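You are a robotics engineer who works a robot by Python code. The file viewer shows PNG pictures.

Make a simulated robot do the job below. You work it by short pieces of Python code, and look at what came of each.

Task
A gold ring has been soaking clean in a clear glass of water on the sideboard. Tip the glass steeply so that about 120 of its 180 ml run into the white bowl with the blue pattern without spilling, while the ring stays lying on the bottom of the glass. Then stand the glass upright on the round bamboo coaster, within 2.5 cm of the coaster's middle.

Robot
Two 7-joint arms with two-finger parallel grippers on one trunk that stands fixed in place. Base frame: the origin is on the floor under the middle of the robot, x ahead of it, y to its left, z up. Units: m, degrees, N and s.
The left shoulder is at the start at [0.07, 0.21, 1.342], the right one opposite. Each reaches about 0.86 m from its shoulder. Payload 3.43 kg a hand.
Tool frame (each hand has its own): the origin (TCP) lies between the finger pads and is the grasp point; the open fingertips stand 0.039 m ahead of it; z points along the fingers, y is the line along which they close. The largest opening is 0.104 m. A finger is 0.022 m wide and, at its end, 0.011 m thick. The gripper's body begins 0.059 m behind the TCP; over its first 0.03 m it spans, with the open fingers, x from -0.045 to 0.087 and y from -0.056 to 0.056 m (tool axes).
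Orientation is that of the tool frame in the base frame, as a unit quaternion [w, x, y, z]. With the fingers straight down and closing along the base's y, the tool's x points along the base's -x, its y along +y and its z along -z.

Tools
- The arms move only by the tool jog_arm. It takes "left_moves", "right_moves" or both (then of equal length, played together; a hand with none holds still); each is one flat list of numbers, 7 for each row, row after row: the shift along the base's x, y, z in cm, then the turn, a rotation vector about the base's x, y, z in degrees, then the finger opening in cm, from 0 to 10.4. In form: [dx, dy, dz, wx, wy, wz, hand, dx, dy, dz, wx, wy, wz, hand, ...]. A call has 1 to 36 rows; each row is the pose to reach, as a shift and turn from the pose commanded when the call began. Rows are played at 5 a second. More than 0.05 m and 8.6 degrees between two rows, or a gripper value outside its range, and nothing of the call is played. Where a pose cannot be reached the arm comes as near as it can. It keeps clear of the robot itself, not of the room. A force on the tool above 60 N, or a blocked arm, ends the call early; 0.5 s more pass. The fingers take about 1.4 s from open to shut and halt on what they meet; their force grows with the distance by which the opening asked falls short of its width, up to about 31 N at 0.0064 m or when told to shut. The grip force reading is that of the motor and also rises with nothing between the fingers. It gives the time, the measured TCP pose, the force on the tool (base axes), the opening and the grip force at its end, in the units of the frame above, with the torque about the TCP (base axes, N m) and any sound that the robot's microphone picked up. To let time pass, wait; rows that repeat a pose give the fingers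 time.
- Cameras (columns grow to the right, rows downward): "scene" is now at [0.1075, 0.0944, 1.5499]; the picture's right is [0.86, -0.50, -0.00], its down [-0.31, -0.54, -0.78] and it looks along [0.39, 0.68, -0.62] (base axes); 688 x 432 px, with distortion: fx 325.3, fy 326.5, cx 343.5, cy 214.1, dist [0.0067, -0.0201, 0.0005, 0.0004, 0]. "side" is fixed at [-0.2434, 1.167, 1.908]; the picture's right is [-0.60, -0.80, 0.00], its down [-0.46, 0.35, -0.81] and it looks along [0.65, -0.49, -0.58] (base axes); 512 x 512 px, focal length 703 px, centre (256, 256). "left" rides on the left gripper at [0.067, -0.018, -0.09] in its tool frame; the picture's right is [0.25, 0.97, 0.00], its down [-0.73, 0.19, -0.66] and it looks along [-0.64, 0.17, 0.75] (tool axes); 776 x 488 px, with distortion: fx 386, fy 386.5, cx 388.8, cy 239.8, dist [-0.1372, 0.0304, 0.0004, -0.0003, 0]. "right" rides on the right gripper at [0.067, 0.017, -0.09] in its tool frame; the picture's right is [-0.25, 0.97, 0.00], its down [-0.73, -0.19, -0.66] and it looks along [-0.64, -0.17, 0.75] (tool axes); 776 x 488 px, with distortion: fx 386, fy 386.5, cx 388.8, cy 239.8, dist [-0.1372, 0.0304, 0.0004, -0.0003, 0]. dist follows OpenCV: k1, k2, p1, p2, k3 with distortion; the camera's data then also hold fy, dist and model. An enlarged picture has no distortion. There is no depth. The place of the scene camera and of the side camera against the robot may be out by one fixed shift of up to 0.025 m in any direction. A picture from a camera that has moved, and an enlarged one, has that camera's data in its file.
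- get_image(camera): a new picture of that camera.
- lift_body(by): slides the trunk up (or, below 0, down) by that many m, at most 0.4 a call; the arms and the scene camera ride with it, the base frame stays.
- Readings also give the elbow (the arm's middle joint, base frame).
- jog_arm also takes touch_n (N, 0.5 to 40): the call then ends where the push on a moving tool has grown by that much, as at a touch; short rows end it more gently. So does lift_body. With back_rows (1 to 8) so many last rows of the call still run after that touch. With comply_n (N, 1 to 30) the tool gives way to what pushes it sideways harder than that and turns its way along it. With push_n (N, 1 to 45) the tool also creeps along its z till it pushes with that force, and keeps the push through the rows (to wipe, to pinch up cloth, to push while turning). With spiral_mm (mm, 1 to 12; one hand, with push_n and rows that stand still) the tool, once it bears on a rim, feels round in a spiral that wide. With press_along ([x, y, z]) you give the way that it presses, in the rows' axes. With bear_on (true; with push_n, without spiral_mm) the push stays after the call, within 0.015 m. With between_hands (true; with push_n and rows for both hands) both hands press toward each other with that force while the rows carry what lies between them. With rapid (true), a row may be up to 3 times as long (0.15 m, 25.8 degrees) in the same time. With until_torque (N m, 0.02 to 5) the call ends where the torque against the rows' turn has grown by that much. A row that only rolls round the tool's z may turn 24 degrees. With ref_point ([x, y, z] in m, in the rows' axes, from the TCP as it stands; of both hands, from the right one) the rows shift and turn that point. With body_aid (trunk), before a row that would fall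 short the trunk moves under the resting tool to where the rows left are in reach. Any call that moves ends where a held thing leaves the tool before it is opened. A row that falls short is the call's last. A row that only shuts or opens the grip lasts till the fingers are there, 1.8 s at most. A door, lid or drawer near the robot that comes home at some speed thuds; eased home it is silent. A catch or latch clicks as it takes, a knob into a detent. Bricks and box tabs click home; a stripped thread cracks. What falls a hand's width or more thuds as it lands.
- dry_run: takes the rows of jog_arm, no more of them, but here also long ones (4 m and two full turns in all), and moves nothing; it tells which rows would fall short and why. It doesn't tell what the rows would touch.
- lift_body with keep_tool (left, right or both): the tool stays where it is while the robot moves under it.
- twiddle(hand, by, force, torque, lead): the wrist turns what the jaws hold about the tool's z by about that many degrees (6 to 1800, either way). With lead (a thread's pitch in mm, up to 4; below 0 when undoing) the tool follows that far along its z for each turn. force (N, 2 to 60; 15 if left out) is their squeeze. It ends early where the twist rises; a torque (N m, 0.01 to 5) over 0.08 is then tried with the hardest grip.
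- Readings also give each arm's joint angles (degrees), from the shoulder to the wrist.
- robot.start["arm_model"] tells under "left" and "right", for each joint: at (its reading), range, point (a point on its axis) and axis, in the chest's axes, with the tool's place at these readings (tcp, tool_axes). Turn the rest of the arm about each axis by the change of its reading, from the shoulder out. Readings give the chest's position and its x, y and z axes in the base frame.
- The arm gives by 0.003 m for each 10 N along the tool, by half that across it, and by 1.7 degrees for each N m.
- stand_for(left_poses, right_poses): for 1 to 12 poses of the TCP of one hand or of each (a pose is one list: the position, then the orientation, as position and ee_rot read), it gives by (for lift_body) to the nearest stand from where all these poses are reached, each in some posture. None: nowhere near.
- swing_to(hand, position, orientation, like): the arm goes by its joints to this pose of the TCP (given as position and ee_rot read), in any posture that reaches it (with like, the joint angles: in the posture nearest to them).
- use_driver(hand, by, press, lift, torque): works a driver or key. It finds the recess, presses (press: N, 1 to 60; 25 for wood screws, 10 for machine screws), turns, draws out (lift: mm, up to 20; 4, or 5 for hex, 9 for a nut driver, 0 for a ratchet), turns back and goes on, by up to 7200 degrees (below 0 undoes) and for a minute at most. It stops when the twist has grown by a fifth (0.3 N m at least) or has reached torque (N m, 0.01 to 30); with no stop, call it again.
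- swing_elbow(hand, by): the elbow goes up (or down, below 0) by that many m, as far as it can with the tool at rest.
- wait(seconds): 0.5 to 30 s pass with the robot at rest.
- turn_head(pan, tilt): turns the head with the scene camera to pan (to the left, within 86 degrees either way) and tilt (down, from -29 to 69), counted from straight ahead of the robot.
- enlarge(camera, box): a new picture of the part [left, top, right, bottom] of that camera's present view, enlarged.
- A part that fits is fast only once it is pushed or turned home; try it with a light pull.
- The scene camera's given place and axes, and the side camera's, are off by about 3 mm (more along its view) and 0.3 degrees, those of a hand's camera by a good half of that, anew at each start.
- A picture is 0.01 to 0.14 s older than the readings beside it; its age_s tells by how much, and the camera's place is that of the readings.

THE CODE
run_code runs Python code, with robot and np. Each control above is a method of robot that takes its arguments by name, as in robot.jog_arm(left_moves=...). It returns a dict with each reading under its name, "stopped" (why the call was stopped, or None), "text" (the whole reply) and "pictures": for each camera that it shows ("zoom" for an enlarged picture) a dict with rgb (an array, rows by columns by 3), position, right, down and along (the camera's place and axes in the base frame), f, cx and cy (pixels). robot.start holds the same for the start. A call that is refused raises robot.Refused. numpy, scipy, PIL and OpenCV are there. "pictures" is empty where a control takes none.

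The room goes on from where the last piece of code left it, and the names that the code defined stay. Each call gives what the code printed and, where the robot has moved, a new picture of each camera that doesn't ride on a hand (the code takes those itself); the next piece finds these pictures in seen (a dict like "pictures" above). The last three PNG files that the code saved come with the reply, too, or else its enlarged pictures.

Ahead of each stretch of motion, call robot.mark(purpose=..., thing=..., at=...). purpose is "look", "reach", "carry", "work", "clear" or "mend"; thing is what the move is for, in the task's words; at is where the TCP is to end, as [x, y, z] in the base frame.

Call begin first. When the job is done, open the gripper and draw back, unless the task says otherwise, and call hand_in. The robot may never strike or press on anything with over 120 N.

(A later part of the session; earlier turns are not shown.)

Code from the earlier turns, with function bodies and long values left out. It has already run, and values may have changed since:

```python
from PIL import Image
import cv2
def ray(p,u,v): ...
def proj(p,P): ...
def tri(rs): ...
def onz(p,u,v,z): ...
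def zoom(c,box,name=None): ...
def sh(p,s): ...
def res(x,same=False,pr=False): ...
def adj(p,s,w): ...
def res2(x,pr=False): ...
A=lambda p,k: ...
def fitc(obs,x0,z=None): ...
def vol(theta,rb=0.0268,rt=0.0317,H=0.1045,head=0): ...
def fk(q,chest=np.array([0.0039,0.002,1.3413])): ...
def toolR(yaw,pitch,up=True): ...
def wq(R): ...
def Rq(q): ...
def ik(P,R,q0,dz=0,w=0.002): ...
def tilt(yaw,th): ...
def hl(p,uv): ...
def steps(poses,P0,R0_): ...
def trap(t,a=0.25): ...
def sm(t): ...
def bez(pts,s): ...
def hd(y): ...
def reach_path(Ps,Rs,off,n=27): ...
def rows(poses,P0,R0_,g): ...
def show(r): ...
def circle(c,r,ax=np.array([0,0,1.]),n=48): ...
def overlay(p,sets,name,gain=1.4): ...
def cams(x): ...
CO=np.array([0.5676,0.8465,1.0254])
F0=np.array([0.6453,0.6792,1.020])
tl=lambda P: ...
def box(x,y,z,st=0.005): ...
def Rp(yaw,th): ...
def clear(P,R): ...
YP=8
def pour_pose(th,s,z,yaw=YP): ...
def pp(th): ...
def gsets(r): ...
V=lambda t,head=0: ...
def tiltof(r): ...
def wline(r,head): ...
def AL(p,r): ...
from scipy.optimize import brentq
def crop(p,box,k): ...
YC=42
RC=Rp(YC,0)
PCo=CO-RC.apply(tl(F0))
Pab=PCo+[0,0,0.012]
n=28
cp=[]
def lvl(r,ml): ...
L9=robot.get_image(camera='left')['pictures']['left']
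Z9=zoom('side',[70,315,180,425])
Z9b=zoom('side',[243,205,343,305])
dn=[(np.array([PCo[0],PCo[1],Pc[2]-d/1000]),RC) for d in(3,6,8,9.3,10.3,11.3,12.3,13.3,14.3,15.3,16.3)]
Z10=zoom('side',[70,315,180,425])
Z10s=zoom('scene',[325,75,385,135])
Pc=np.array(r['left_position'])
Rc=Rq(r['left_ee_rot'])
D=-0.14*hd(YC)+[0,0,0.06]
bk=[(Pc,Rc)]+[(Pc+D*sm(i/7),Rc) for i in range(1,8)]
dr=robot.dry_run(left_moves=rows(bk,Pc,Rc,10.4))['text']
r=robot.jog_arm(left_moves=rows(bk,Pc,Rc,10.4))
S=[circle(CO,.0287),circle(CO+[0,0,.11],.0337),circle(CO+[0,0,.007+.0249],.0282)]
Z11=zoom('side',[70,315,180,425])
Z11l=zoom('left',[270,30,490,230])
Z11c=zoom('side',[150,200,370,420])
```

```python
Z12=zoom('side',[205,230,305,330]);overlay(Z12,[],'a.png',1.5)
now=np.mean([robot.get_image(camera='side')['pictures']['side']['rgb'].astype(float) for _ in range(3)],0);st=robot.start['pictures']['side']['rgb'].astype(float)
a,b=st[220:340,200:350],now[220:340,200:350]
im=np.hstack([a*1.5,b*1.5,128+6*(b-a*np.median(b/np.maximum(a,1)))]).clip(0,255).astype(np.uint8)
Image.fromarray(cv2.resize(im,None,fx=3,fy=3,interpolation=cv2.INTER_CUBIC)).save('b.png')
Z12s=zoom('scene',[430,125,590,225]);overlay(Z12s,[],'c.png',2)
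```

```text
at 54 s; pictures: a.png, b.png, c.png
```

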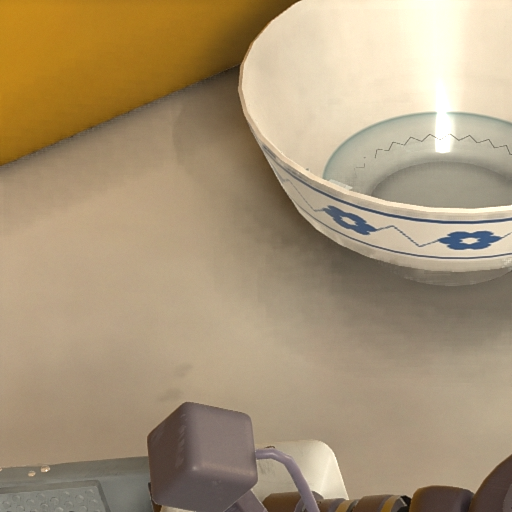

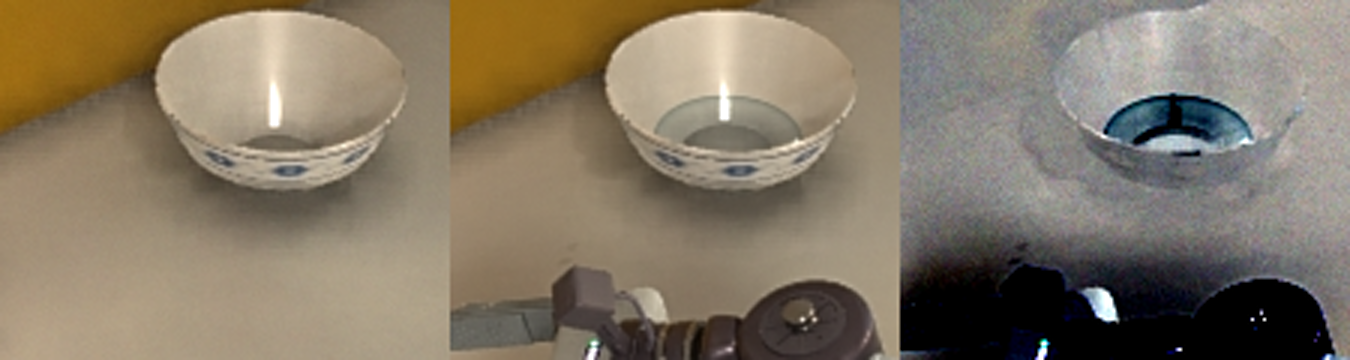

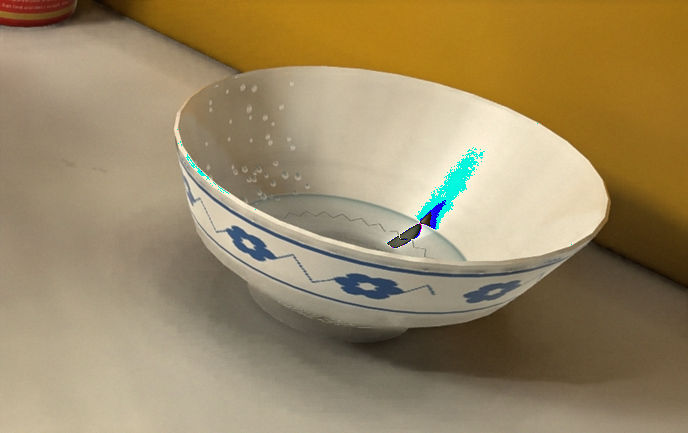

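Request:
hand_in()

```text
Handed in.
```

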